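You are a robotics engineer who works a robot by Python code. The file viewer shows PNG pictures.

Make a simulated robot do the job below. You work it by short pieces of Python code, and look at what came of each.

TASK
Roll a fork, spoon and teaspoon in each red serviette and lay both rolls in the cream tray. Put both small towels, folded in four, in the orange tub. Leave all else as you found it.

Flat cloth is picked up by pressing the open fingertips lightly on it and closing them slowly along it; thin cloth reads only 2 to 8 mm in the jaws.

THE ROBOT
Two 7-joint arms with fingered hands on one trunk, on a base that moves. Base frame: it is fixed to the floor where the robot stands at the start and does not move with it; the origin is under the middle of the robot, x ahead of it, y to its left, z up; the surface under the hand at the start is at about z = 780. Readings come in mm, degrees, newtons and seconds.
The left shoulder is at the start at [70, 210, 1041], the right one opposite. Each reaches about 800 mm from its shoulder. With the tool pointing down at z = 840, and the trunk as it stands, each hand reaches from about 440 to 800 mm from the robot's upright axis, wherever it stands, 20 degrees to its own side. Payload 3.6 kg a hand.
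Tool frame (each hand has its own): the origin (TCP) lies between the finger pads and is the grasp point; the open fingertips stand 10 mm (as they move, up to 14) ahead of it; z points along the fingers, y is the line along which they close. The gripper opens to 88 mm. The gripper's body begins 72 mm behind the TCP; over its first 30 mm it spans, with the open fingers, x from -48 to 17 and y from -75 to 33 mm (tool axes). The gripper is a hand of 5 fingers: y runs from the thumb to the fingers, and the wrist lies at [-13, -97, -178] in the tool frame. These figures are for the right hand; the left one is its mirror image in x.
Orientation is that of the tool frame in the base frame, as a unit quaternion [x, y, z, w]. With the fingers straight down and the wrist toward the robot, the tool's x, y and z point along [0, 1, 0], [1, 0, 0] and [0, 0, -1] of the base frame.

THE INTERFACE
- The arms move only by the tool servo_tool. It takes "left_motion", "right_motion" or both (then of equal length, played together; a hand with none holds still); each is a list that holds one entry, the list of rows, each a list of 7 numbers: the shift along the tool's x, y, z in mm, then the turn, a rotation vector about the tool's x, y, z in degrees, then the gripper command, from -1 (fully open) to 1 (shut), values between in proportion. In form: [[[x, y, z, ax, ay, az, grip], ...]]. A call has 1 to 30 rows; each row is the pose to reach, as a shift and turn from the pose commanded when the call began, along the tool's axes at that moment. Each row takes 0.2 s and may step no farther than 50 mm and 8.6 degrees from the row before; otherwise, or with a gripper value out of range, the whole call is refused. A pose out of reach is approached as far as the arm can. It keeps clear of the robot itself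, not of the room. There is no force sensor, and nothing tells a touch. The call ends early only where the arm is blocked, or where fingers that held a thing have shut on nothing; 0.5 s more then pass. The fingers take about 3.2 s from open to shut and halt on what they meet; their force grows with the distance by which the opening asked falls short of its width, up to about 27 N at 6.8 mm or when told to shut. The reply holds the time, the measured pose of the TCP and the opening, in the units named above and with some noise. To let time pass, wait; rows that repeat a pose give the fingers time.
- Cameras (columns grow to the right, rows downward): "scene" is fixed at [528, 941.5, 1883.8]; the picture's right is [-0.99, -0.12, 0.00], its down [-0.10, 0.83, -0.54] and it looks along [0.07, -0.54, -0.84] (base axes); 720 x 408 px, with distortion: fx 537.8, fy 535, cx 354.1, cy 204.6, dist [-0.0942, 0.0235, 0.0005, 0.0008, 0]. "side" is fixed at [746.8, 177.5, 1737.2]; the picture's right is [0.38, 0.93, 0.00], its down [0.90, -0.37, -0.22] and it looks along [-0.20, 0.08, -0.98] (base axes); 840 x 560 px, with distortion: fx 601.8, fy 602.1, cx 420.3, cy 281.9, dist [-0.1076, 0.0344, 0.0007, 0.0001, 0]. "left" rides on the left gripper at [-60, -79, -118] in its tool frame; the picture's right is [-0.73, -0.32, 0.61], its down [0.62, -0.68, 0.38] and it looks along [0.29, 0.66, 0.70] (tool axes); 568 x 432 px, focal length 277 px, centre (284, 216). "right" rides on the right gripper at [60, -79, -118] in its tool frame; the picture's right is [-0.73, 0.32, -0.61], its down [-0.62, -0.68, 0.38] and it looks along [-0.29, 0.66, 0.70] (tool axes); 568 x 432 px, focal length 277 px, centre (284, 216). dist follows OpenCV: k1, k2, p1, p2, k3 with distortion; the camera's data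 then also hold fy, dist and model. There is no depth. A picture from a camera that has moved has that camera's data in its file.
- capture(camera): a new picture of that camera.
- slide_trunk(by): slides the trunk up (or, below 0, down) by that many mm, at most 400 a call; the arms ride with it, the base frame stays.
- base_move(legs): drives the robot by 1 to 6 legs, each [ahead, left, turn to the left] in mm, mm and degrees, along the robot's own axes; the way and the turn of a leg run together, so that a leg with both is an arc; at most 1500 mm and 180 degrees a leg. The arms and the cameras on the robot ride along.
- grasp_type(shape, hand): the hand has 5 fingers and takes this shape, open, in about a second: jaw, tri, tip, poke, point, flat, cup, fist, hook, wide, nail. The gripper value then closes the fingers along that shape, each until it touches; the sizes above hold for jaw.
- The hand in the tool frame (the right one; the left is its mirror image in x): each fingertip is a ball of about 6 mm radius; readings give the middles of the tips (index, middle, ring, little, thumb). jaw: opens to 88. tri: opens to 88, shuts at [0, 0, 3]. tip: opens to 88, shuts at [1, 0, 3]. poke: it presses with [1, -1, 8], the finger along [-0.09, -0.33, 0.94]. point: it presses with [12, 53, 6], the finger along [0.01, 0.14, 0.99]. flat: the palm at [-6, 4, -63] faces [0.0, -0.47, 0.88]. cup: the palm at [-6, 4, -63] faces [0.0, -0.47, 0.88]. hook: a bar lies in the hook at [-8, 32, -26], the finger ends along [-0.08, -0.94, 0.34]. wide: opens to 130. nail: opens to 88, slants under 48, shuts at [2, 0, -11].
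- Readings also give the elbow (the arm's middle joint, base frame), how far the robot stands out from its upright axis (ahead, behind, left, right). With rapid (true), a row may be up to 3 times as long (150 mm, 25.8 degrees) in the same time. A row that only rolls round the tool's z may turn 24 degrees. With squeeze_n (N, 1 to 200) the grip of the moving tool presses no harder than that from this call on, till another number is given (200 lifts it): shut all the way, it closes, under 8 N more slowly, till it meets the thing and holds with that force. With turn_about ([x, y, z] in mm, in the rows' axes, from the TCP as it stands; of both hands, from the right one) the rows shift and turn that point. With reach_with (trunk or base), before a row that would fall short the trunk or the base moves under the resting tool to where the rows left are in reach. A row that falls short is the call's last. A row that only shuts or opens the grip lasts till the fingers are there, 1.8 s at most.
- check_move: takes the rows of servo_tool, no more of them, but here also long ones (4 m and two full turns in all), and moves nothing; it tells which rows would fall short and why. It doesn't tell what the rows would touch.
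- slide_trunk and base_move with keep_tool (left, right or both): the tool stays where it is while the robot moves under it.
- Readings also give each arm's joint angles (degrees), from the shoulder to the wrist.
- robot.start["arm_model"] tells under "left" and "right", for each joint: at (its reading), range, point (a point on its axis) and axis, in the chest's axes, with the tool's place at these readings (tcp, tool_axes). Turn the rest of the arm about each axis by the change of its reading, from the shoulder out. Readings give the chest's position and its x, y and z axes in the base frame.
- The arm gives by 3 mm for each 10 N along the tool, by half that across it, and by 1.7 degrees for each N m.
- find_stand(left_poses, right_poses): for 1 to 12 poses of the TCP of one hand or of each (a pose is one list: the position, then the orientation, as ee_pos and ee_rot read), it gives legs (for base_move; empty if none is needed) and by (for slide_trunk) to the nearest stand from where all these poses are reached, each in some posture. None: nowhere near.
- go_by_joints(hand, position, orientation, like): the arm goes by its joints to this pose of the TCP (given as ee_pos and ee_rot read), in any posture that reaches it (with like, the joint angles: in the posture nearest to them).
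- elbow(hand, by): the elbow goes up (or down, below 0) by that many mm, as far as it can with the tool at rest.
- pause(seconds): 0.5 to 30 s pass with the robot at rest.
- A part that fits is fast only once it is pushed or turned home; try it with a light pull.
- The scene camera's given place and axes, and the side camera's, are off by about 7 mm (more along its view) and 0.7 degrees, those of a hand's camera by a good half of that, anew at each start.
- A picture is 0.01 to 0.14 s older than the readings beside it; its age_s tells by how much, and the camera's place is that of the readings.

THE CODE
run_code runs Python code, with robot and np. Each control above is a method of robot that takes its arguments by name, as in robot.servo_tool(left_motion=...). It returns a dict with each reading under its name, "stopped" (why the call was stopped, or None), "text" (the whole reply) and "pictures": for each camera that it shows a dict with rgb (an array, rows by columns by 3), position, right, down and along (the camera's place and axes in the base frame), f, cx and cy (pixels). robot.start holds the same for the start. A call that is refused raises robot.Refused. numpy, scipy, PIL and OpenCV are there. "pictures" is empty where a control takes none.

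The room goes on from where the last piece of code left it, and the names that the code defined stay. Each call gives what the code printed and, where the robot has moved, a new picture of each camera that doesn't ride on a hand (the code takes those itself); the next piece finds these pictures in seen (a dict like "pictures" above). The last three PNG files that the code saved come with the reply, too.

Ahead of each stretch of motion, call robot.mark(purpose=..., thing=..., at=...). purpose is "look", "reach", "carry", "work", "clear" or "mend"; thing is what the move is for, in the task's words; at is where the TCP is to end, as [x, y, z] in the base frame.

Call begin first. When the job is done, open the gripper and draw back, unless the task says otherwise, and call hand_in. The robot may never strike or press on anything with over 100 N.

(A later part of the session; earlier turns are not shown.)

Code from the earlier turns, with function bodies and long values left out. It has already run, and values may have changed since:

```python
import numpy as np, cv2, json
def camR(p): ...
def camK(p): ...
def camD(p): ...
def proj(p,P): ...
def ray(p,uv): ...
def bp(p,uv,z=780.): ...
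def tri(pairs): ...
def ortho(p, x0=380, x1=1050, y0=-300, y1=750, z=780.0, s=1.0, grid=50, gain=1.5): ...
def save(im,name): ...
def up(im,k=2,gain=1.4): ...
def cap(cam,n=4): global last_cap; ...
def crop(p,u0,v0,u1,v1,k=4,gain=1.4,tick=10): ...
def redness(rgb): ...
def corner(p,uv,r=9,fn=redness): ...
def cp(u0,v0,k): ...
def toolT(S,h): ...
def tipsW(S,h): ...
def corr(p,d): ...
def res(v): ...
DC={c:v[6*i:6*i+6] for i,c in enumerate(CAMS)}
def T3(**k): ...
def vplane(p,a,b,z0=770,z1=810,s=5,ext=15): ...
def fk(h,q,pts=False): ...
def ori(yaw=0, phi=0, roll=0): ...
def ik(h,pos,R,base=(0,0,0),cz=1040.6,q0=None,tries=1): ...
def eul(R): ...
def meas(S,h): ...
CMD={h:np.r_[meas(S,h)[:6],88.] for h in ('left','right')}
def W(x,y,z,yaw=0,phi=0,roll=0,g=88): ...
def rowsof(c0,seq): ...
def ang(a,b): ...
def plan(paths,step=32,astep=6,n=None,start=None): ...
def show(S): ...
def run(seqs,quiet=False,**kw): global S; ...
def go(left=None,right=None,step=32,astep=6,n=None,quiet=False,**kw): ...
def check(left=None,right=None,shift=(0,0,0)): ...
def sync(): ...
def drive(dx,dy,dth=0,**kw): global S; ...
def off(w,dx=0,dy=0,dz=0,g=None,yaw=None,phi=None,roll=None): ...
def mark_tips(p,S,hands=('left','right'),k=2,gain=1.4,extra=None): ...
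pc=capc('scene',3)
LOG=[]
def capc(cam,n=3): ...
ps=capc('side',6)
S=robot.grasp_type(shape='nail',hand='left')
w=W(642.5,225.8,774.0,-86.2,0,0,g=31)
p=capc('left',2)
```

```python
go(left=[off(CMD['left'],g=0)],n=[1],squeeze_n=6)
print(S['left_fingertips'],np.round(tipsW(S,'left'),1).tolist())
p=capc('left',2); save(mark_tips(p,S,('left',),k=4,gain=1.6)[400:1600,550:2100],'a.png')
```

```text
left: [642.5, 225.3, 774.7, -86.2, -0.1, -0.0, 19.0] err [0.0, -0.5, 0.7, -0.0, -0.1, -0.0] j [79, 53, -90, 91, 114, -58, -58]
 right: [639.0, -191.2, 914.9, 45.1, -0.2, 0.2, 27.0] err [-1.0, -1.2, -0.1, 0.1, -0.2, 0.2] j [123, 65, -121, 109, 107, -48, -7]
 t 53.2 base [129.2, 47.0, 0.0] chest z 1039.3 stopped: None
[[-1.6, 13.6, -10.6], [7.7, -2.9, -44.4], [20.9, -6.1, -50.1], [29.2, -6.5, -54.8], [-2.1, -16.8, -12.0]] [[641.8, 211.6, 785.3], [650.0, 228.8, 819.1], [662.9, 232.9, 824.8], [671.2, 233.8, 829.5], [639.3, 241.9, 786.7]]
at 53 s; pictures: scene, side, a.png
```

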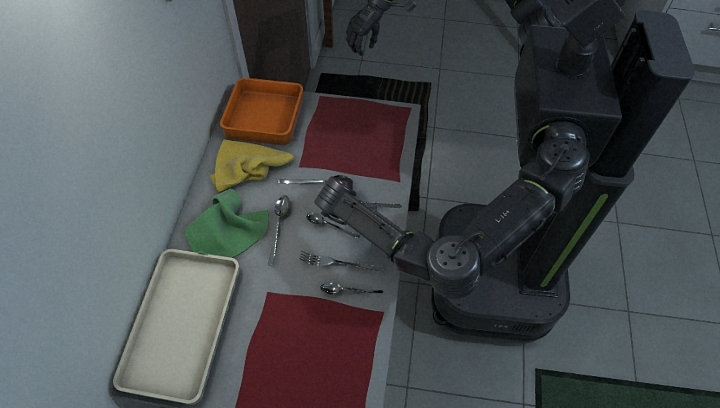

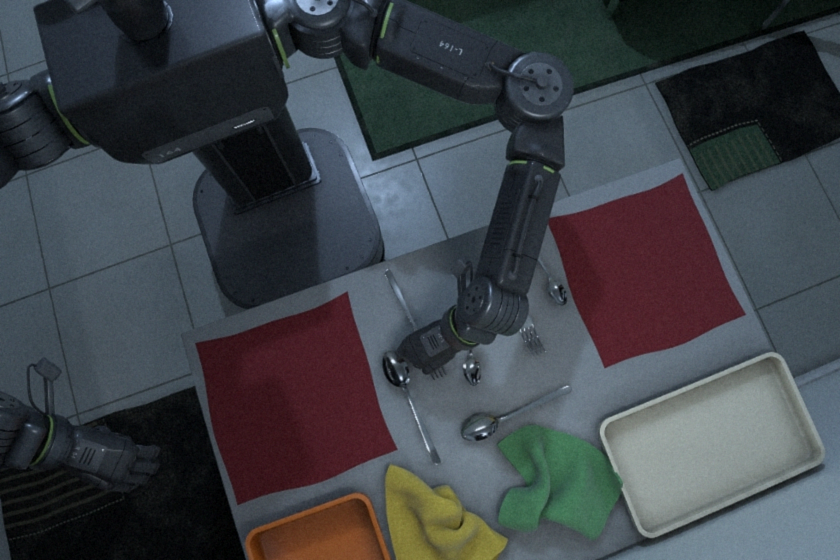

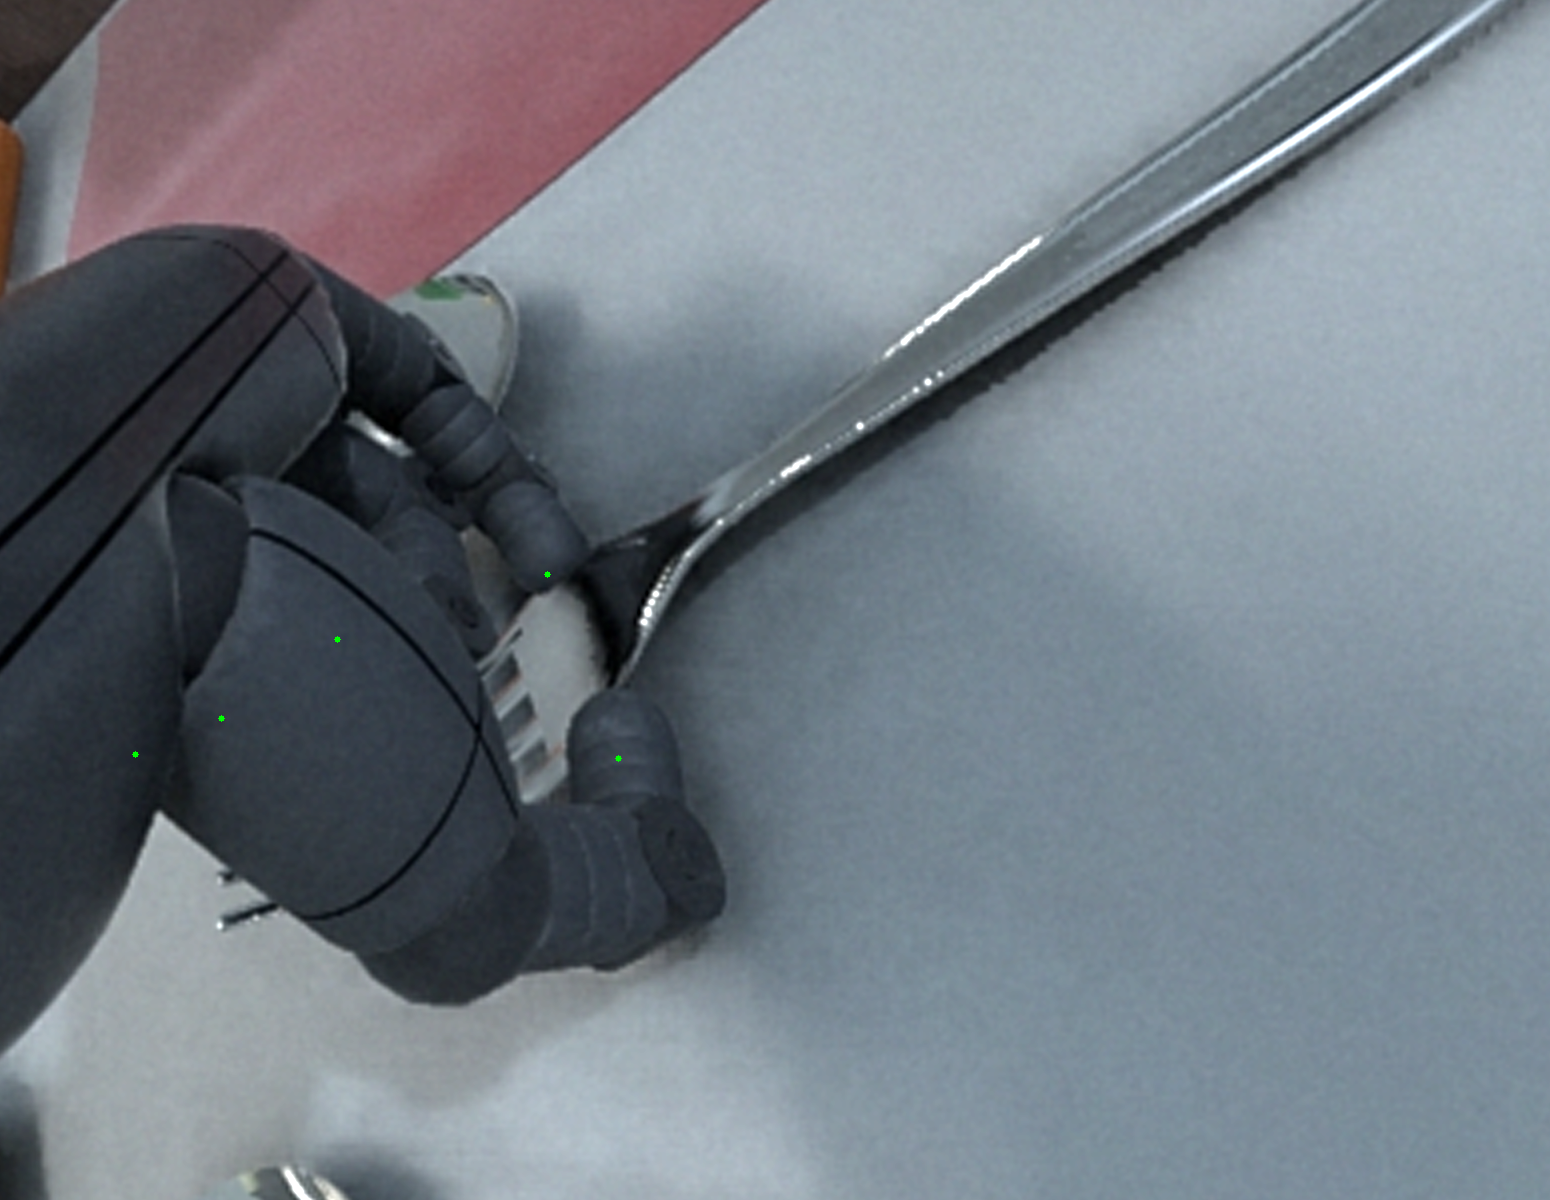

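```python
robot.mark(purpose='carry',thing='fork',at=[592,48,778])
w=CMD['left'].copy()
try: go(left=[off(w,dz=6),off(w,dz=20)],step=[4,7])
except Exception as e: print(e)
print(S['left_fingertips'])
p=capc('left',2); save(mark_tips(p,S,('left',),k=4,gain=1.6)[400:1600,550:2100],'a.png')
```

```text
left: [642.2, 226.3, 794.3, -86.2, 0.0, 0.0, 18.0] err [-0.3, 0.5, 0.3, -0.0, 0.0, 0.0] j [82, 54, -91, 92, 116, -60, -57]
 right: [639.1, -190.9, 915.0, 45.1, -0.2, 0.2, 27.0] err [-0.9, -0.9, 0.0, 0.1, -0.2, 0.2] j [123, 65, -121, 109, 107, -48, -7]
 t 54.6 base [129.2, 47.0, 0.0] chest z 1039.6 stopped: None
[[-2.6, 14.6, -10.0], [9.2, -2.4, -46.2], [21.0, -5.0, -53.0], [30.5, -6.0, -56.9], [-2.2, -15.6, -11.1]]
at 55 s; pictures: scene, side, a.png
```

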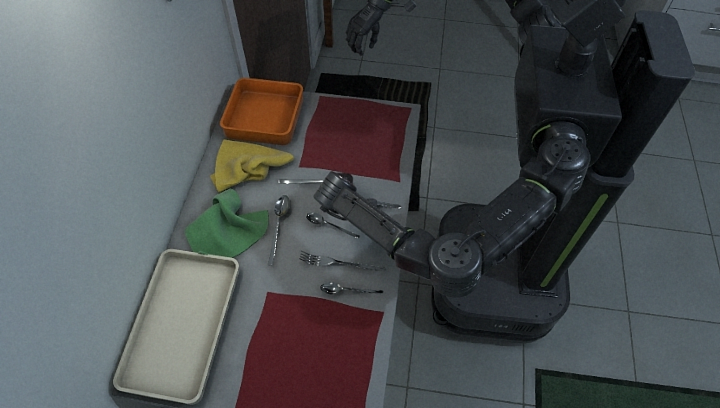

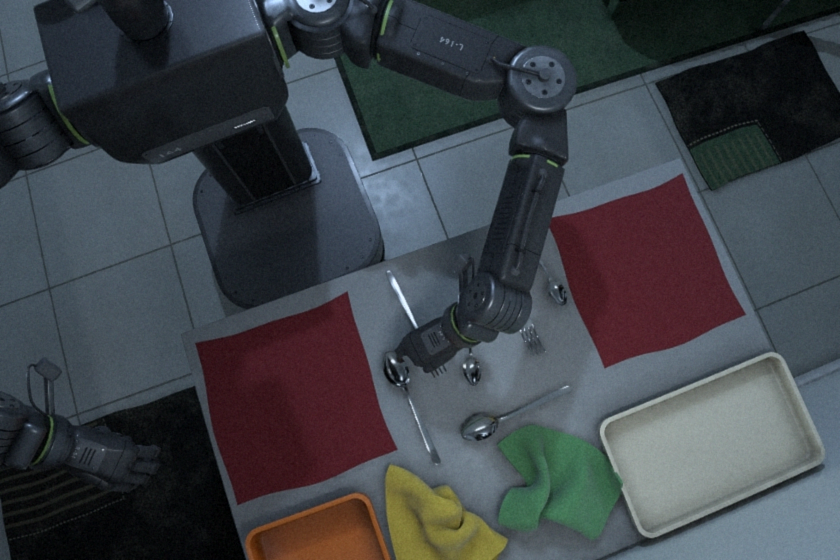

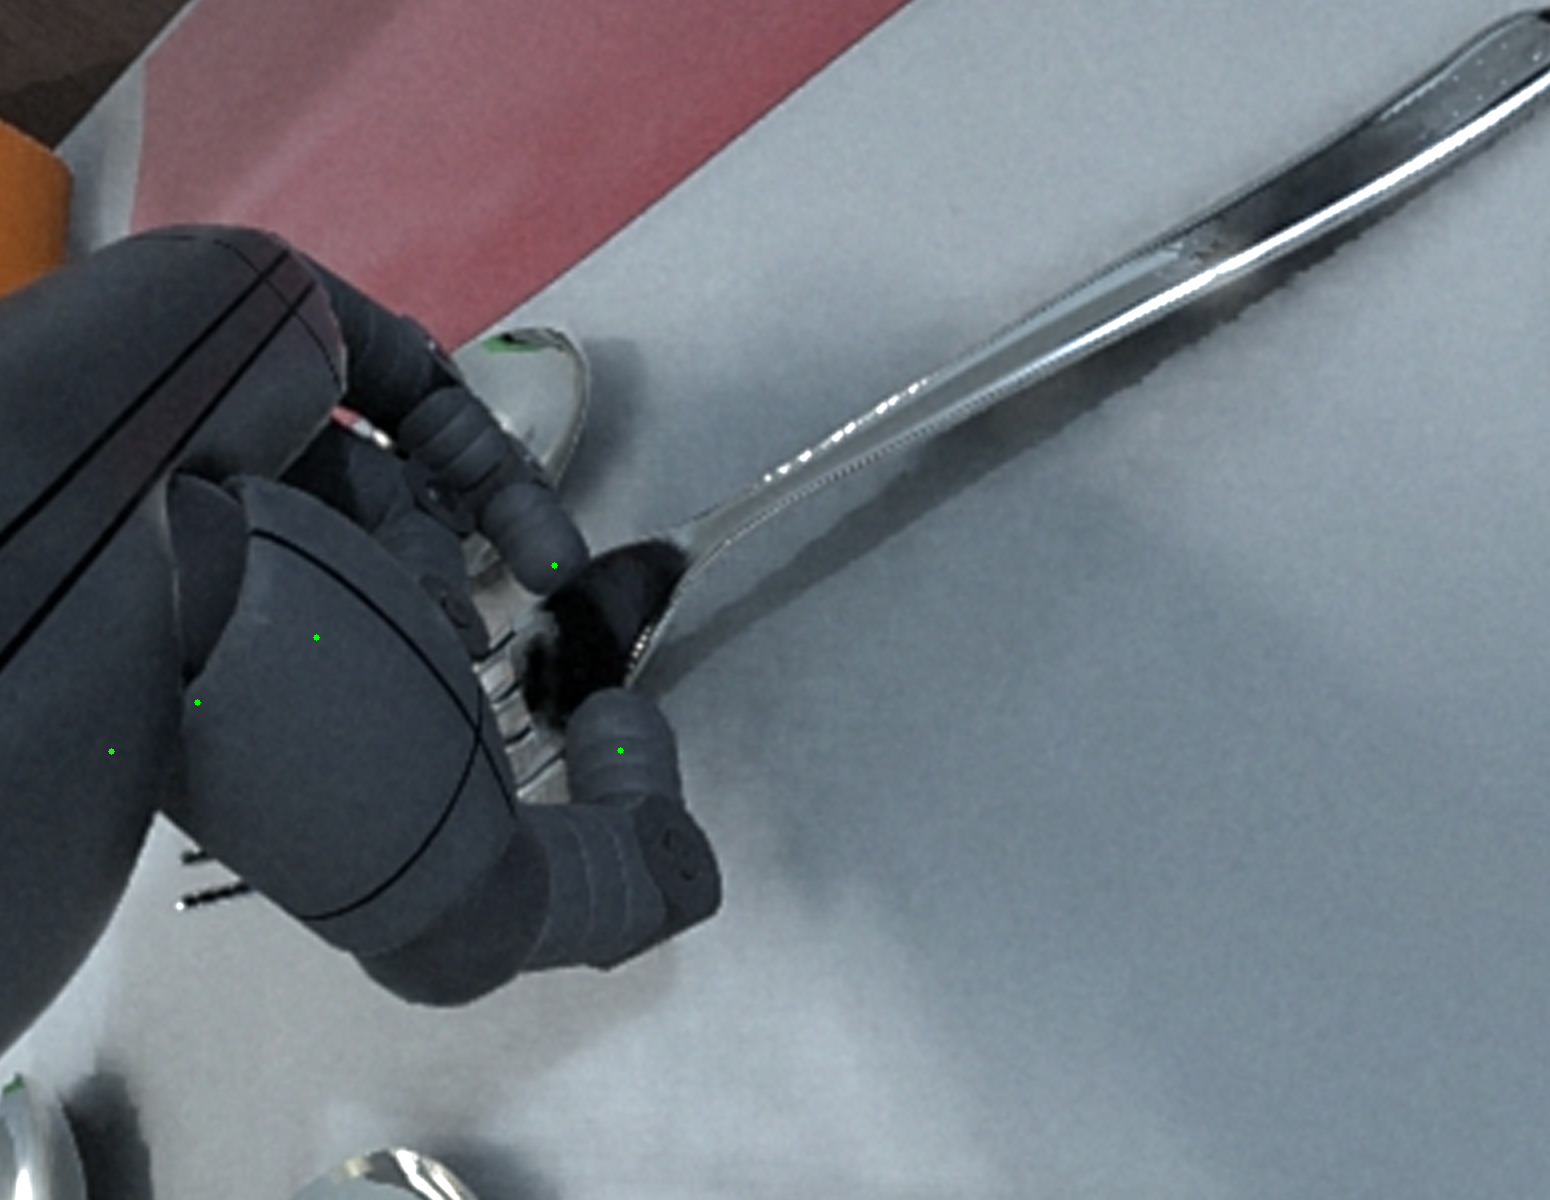

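```python
w=CMD['left'].copy()
try: go(left=[off(w,dz=30,dx=-7,roll=-7),off(w,dz=62,dx=-20,dy=-2,roll=-14)],step=8)
except Exception as e: print(e)
print(S['left_fingertips'])
p=capc('left',2); pc=capc('scene',3); ps=capc('side',3)
save(crop(p,100,100,568,400,3,1.5),'a.png')
save(np.hstack([crop(ps,360,240,480,390,6),np.pad(crop(pc,300,150,430,230,6,1.6),((0,420),(0,0),(0,0)))]),'b.png')
```

```text
left: [623.0, 223.3, 855.9, -86.2, -0.1, -14.0, 18.0] err [0.5, -0.5, -0.1, -0.0, -0.1, -0.0] j [90, 51, -92, 87, 128, -74, -51]
 right: [639.1, -191.1, 914.6, 45.1, -0.2, 0.2, 27.0] err [-0.9, -1.1, -0.4, 0.1, -0.2, 0.2] j [123, 65, -121, 109, 107, -48, -7]
 t 56.9 base [129.2, 47.0, 0.0] chest z 1039.4 stopped: None
[[-2.6, 14.6, -10.0], [9.2, -2.4, -46.2], [21.0, -5.0, -53.0], [30.5, -6.0, -56.9], [-2.2, -15.6, -11.1]]
at 57 s; pictures: scene, side, a.png, b.png
```

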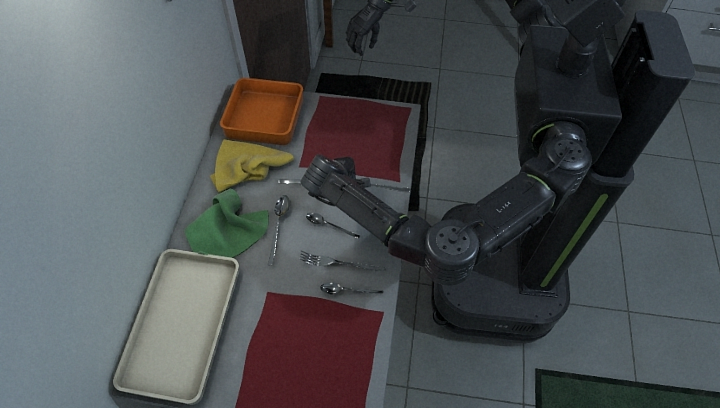

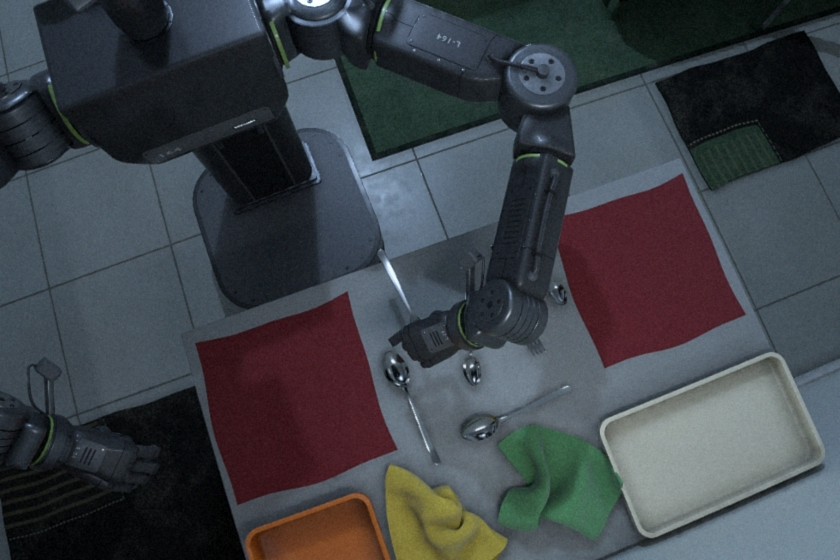

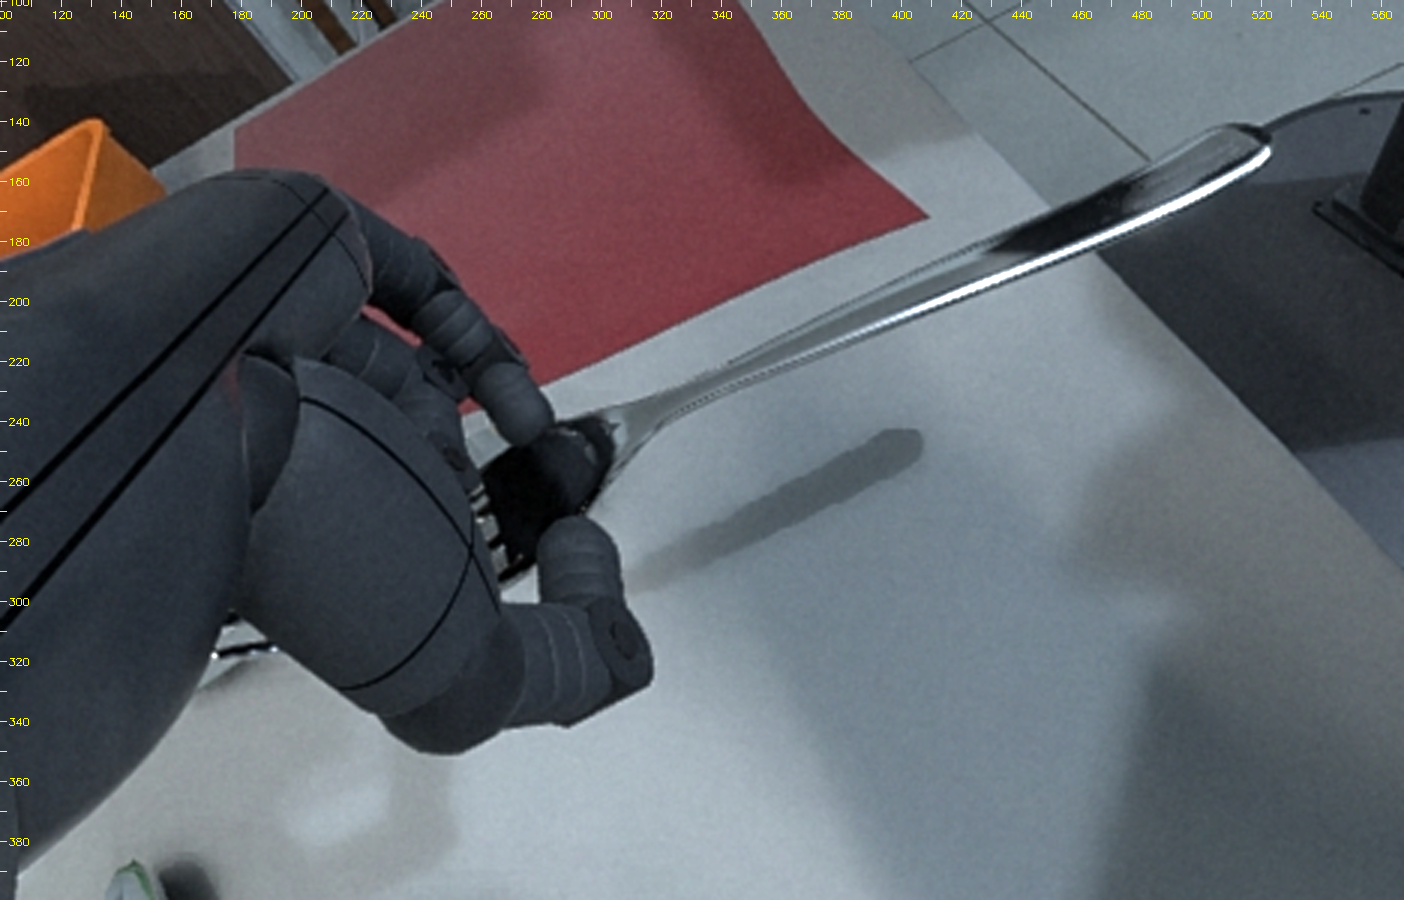

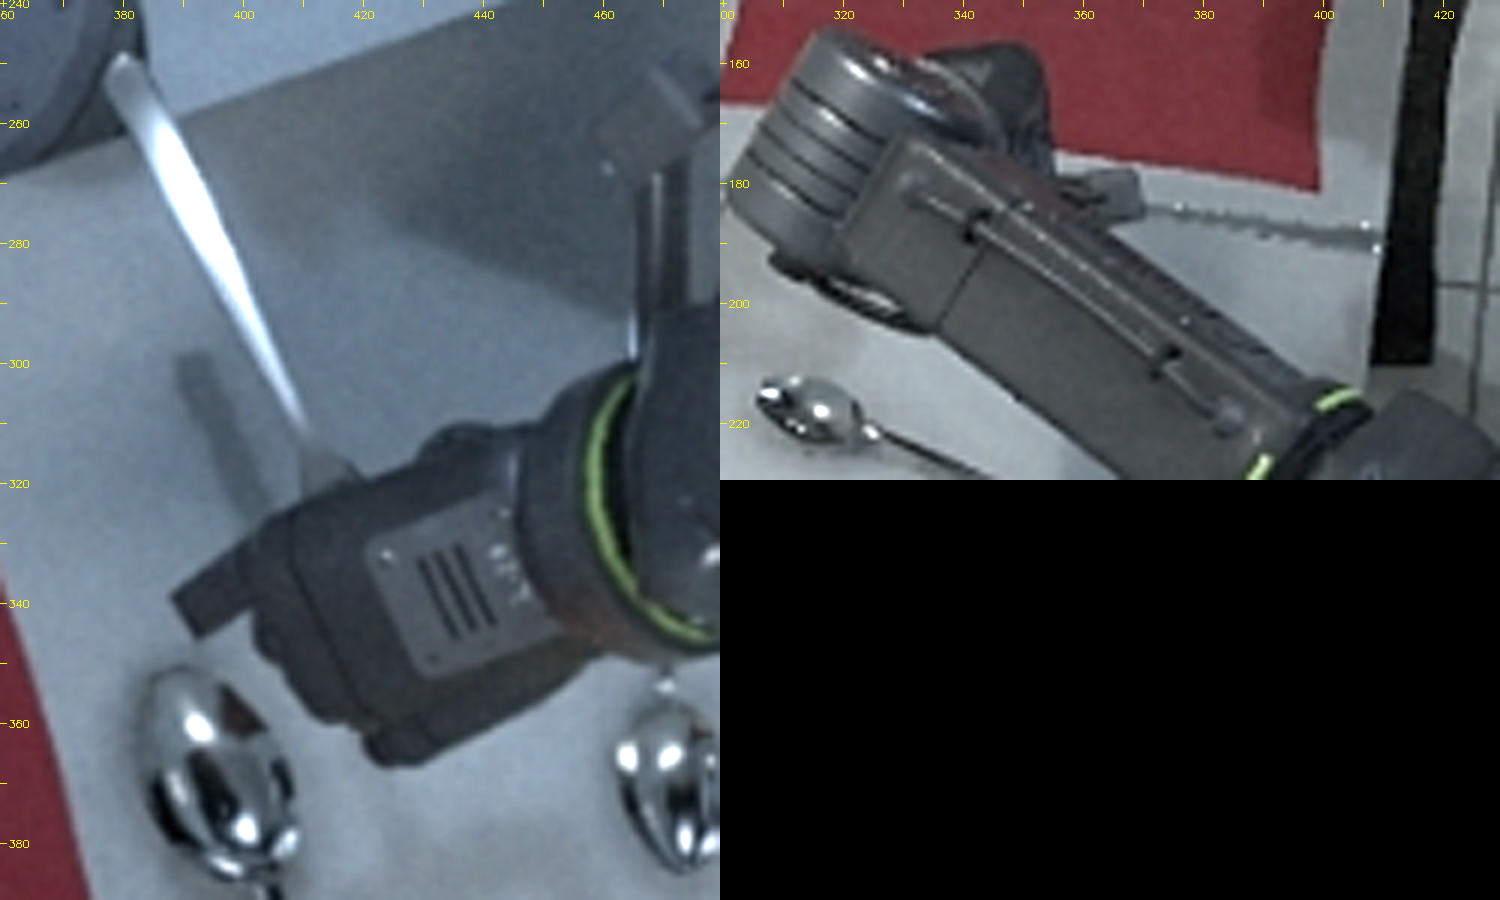

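```python
e=tri([(p,(519.5,144.5)),(ps,(379,248.5)),(pc,(410.5,190))]); print(e)
pp,R=toolT(S,'left'); print('end in tool',R.T@(e[0]-pp))
robot.mark(purpose='carry',thing='fork',at=[600,48,779])
go(left=[W(612,130,858,-40,0,-14,g=0),W(600.5,52,835,-6,0,-14,g=0),W(600.5,48,812,-3.3,0,-14,g=0)],step=[20,20,10],astep=5)
p=capc('left',2); pc=capc('scene',3); ps=capc('side',3); pr=capc('right',2)
save(np.hstack([up(p['rgb'],1.5,1.3),up(pr['rgb'],1.5,1.3)]),'a.png')
save(ortho(ps,x0=470,x1=830,y0=-170,y1=200,z=815,s=3,grid=20),'b.png')
```

```text
(array([490.37114693, 215.21327898, 851.24618785]), [np.float64(1.3032814446500052), np.float64(0.2710160434513784), np.float64(1.527059092618871)])
end in tool [-127.78379844   -0.78472295   36.71717251]
 left: [600.3, 46.9, 812.3, -3.4, -0.2, -13.9, 17.0] err [-0.2, -1.1, 0.3, -0.1, -0.2, 0.1] j [93, 32, -104, 122, 45, -68, 104]
 right: [639.1, -191.6, 914.7, 45.1, -0.2, 0.2, 27.0] err [-0.9, -1.6, -0.3, 0.1, -0.2, 0.2] j [123, 65, -121, 109, 107, -48, -7]
 t 61.4 base [129.2, 47.0, 0.0] chest z 1038.8 stopped: None
at 61 s; pictures: scene, side, a.png, b.png
```

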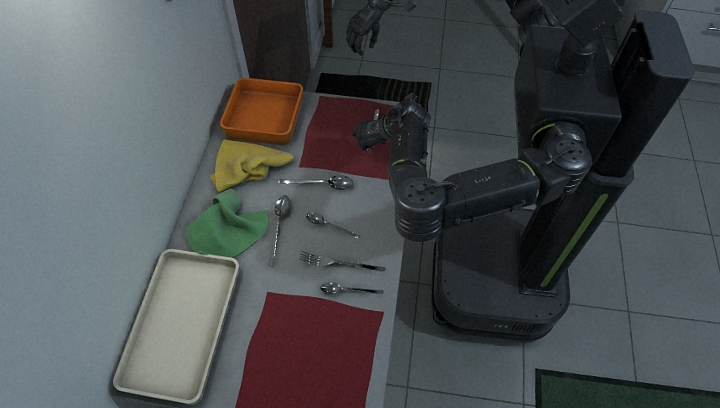

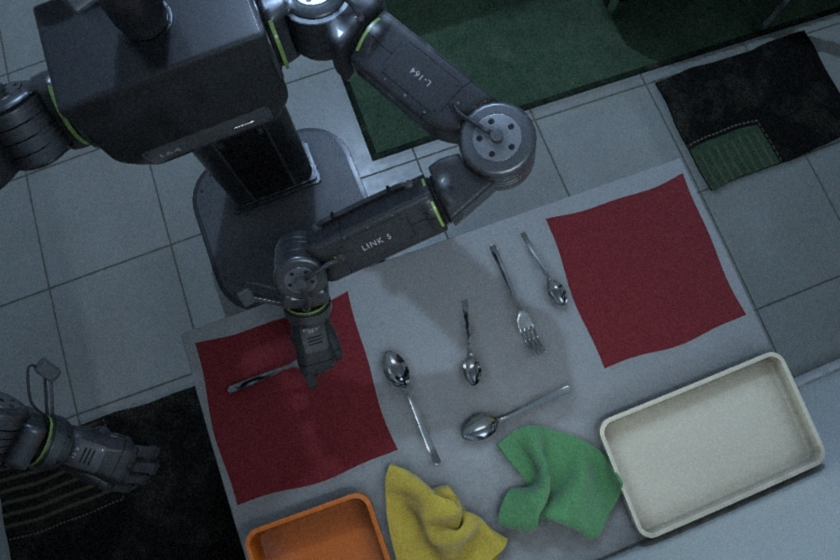

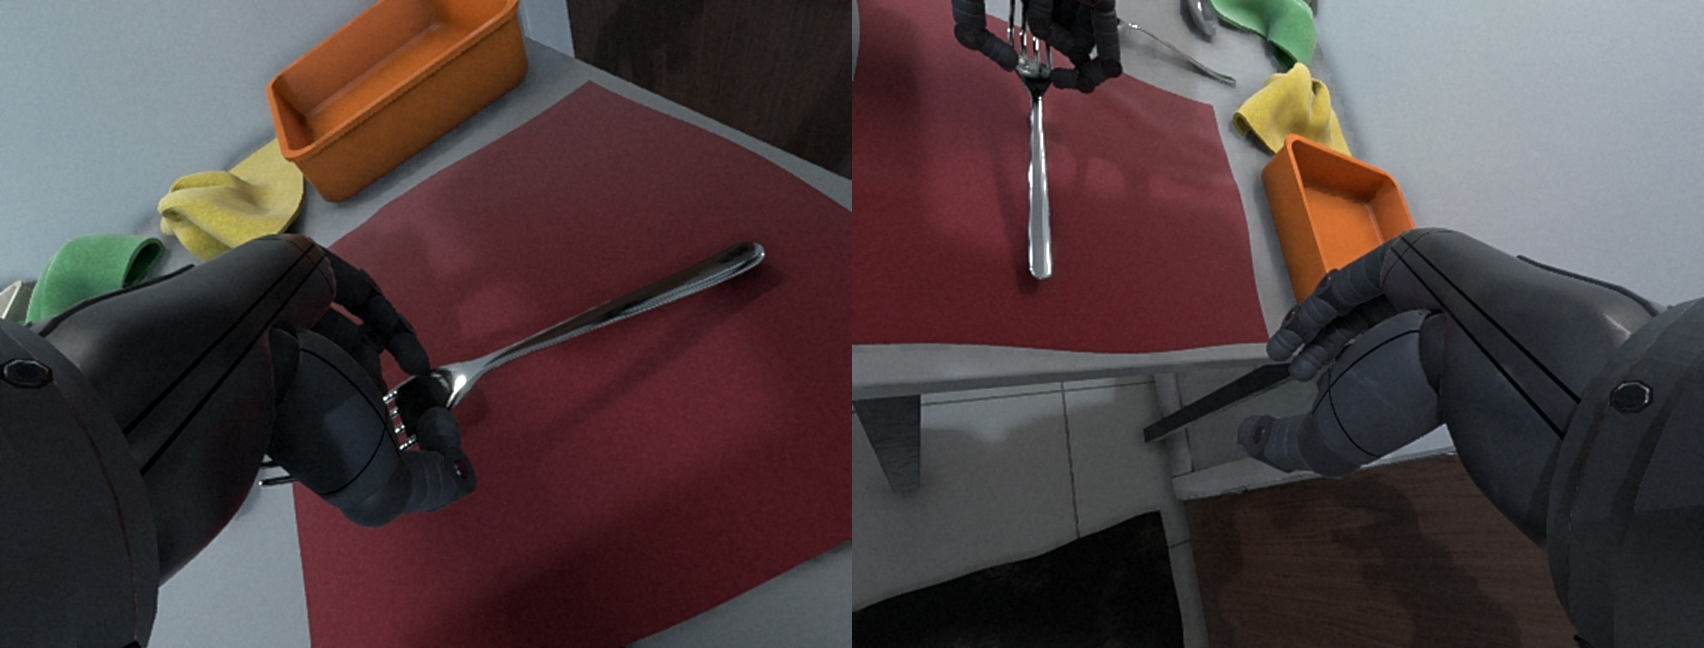

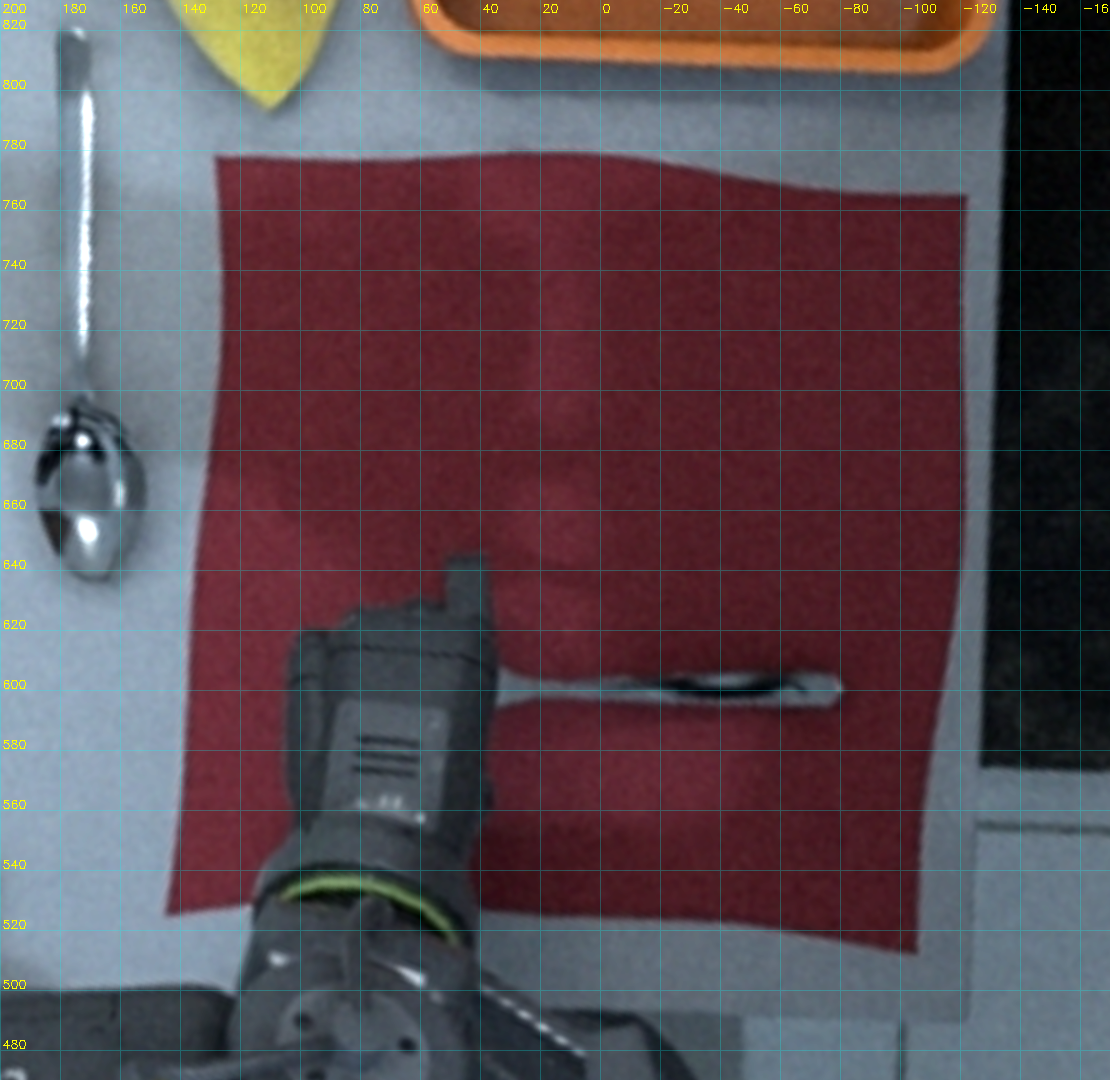

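```python
go(left=[W(600.3,50,790,-4,0,-14,g=0),W(600.3,51,778.5,-4,0,-14,g=0)],step=[8,4],quiet=True)
robot.mark(purpose='clear',thing='fork',at=[640,370,880])
go(left=[off(CMD['left'],g=31)],n=[1])
w=CMD['left'].copy()
go(left=[off(w,dz=30,g=33),W(615,140,870,-35,0,-5,g=40),W(630,370,880,-85,0,0,g=40)],step=[12,32,36],astep=7)
ps=capc('side',4); pr=capc('right',2)
save(ortho(ps,x0=470,x1=850,y0=-170,y1=330,z=787,s=3,grid=20),'b.png')
```

```text
left: [600.0, 50.3, 778.8, -3.8, -0.1, -13.9, 31.6] err [-0.3, -0.7, 0.3, 0.2, -0.1, 0.1] j [88, 32, -107, 120, 39, -65, 105]
 right: [639.1, -191.6, 914.8, 45.1, -0.2, 0.2, 27.0] err [-0.9, -1.6, -0.2, 0.1, -0.2, 0.2] j [123, 65, -121, 109, 107, -48, -7]
 t 64.4 base [129.2, 47.0, 0.0] chest z 1042.3 stopped: None
 left: [629.6, 369.7, 880.3, -85.0, -0.3, -0.0, 41.5] err [-0.4, -0.3, 0.3, 0.0, -0.3, -0.0] j [97, 68, -97, 85, 128, -77, -72]
 right: [638.9, -190.6, 915.1, 45.1, -0.2, 0.2, 27.0] err [-1.1, -0.6, 0.1, 0.1, -0.2, 0.2] j [123, 65, -121, 109, 107, -48, -7]
 t 68.4 base [129.2, 47.0, 0.0] chest z 1040.4 stopped: None
at 68 s; pictures: scene, side, b.png
```

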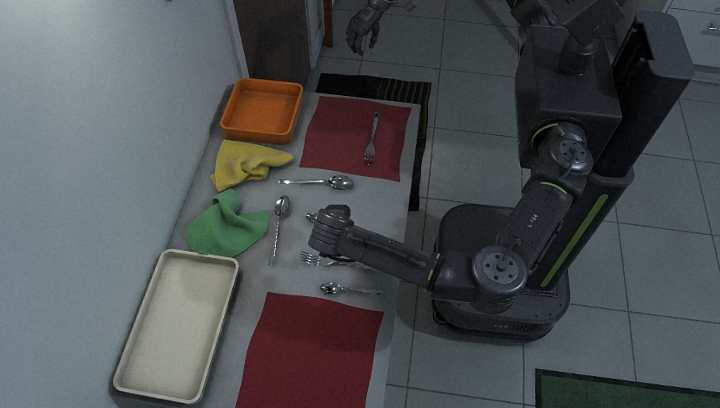

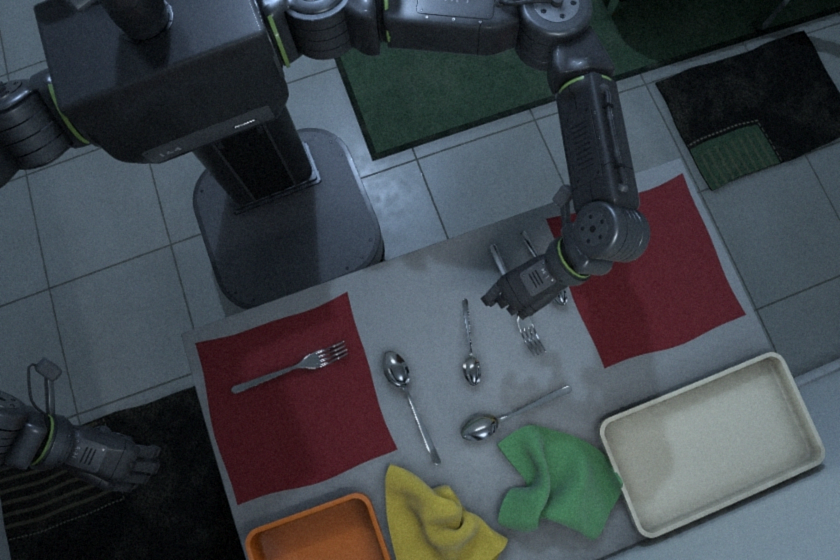

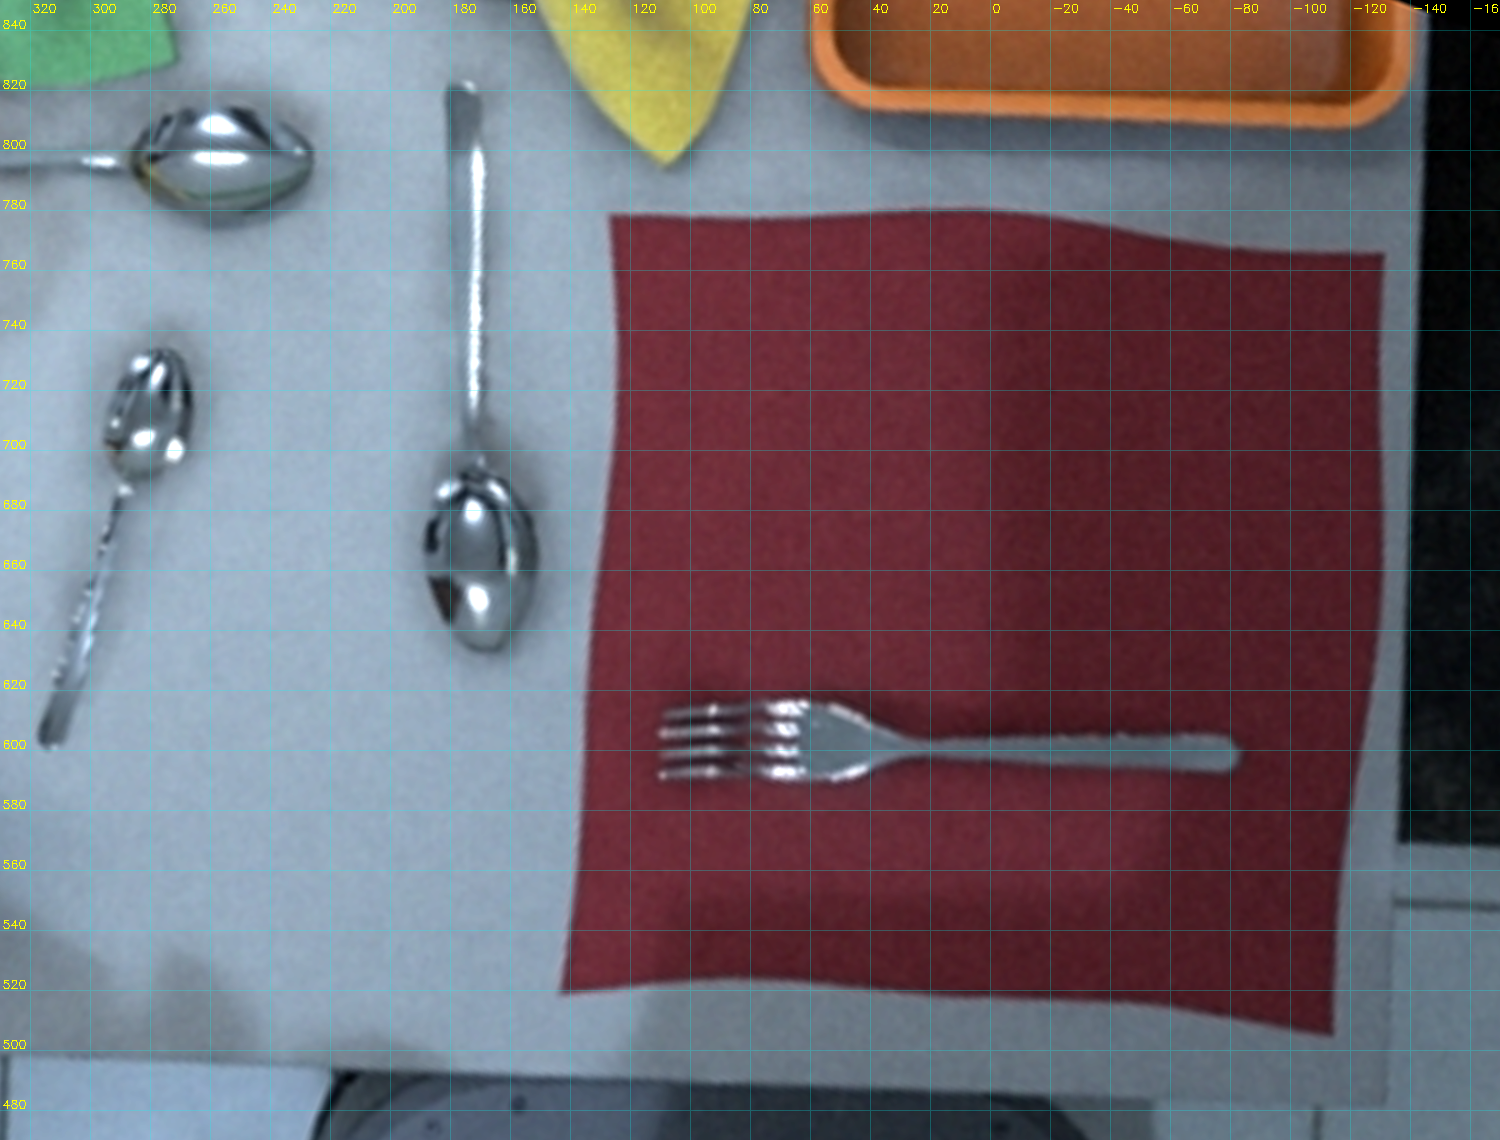

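```python
robot.mark(purpose='reach',thing='spoon',at=[668,170,795])
S=robot.grasp_type(shape='tri',hand='right'); CMD['right'][6]=88
go(right=[W(665,90,870,85,-2,0,g=54),W(668,168,826,92,-2,0,g=52)],step=[36,26],astep=7)
print(S['right_fingertips'])
pr=capc('right',2); ps=capc('side',2)
save(np.hstack([ortho(pr,x0=610,x1=850,y0=110,y1=230,z=795,s=5,grid=10,gain=1.3),ortho(LOG[-3] if LOG[-3]['cam']=='side' else LOG[-4],x0=610,x1=850,y0=110,y1=230,z=795,s=5,grid=10,gain=1.3)]),'b.png')
save(mark_tips(pr,S,('right',),k=2),'a.png')
```

```text
left: [629.8, 370.5, 880.2, -85.1, -0.1, -0.1, 41.5] err [-0.2, 0.5, 0.2, -0.1, -0.1, -0.1] j [98, 68, -96, 85, 128, -77, -72]
 right: [667.1, 168.2, 827.7, 92.2, -2.1, -0.0, 51.5] err [-0.9, 0.2, 1.7, 0.2, -0.1, -0.0] j [93, 5, -102, 65, 124, -49, -46]
 t 72.7 base [129.2, 47.0, 0.0] chest z 1040.1 stopped: None
[[7.5, 31.2, 3.7], [-7.2, 31.7, 2.9], [-21.0, -6.0, -45.6], [-30.7, -7.1, -51.0], [0.0, -32.2, 2.6]]
at 73 s; pictures: scene, side, b.png, a.png
```

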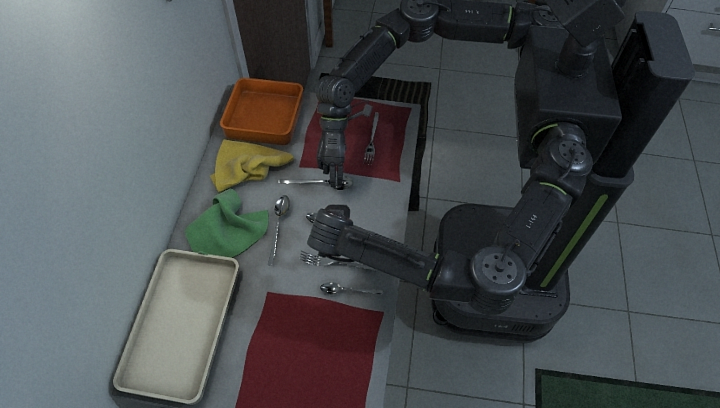

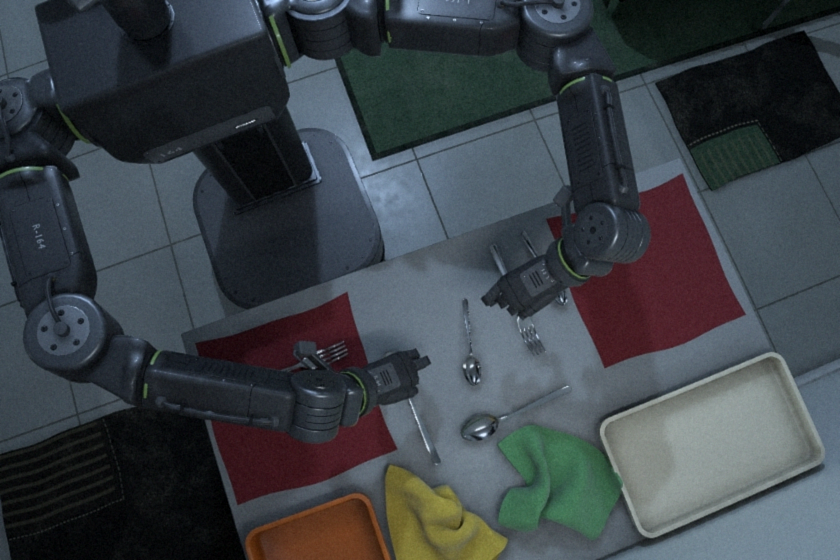

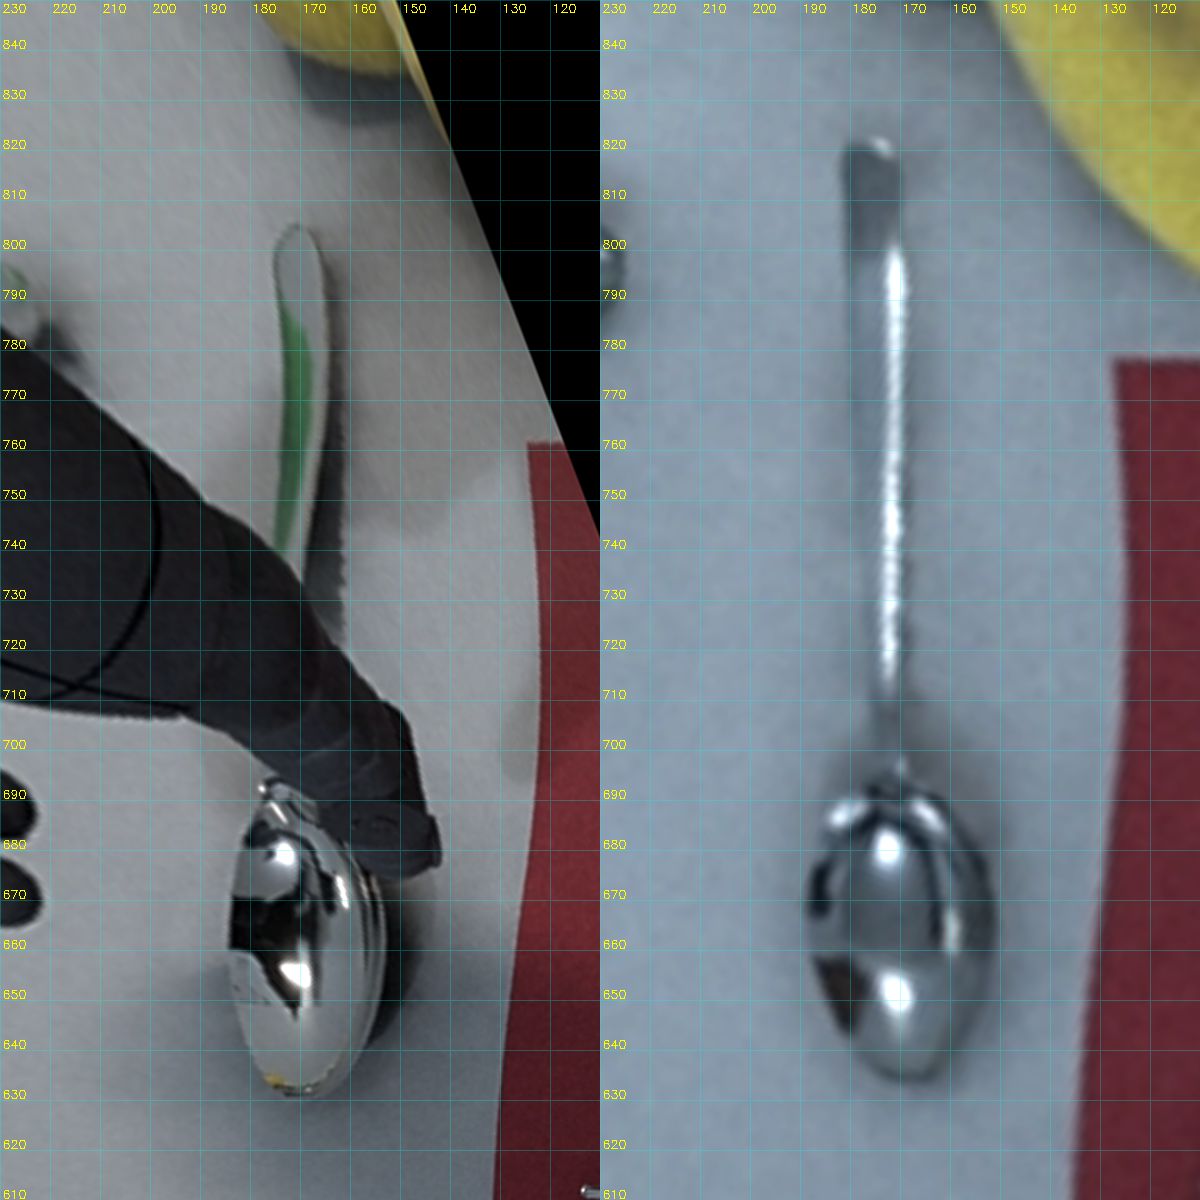

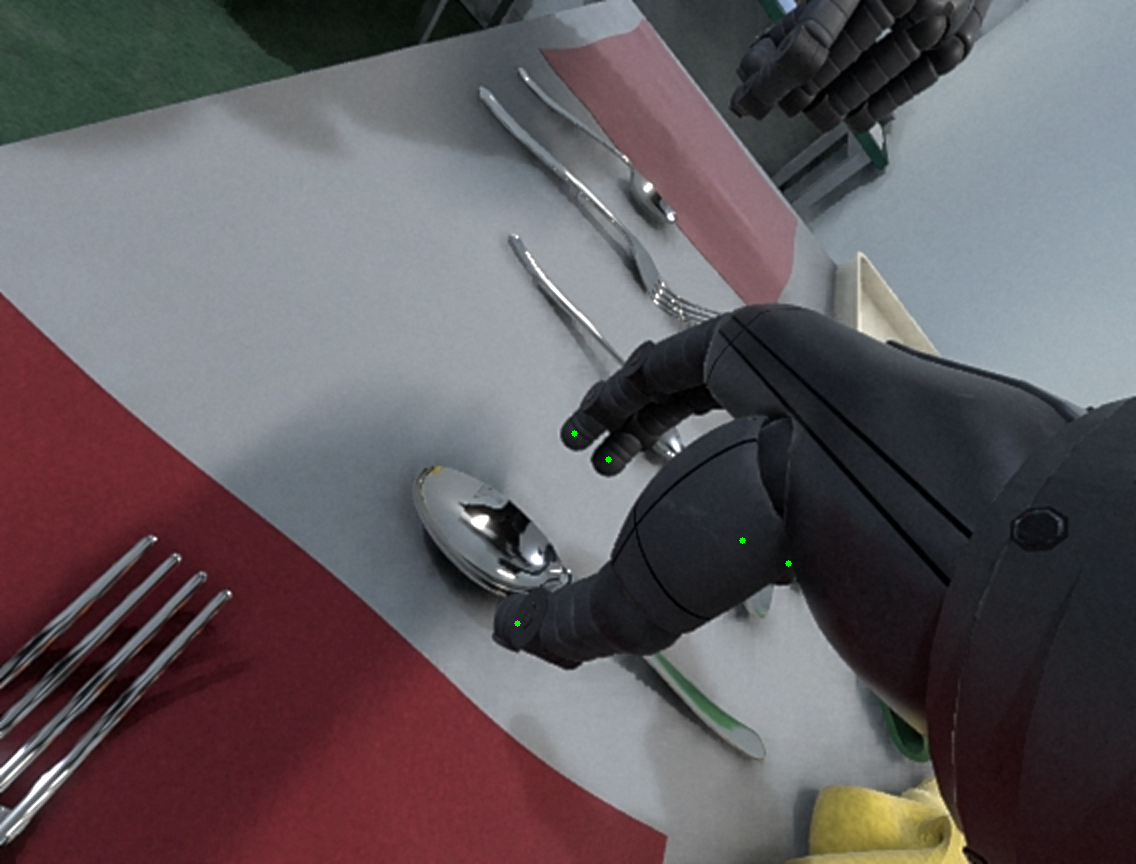

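```python
pl=capc('left',4); pr=capc('right',4)
print(pl['position'],pr['position'])
sd=[q for q in LOG if q['cam']=='side' and q['t']<70][-1]
save(np.hstack([ortho(q,x0=620,x1=720,y0=135,y1=205,z=795,s=7,grid=10,gain=1.3) for q in (pl,pr,sd)]),'b.png')
save(np.hstack([crop(pr,195,220,300,320,7,1.3),up(pl['rgb'],1,1.3)[:432].repeat(1,0).tolist() and np.pad(up(pl['rgb'],1.5,1.3),((0,52),(0,0),(0,0)))]),'a.png')
```

```text
[ 563.83540875  443.63935404 1000.17862697] [609.62624375  75.60939025 944.4557723 ]
at 73 s; pictures: b.png, a.png
```

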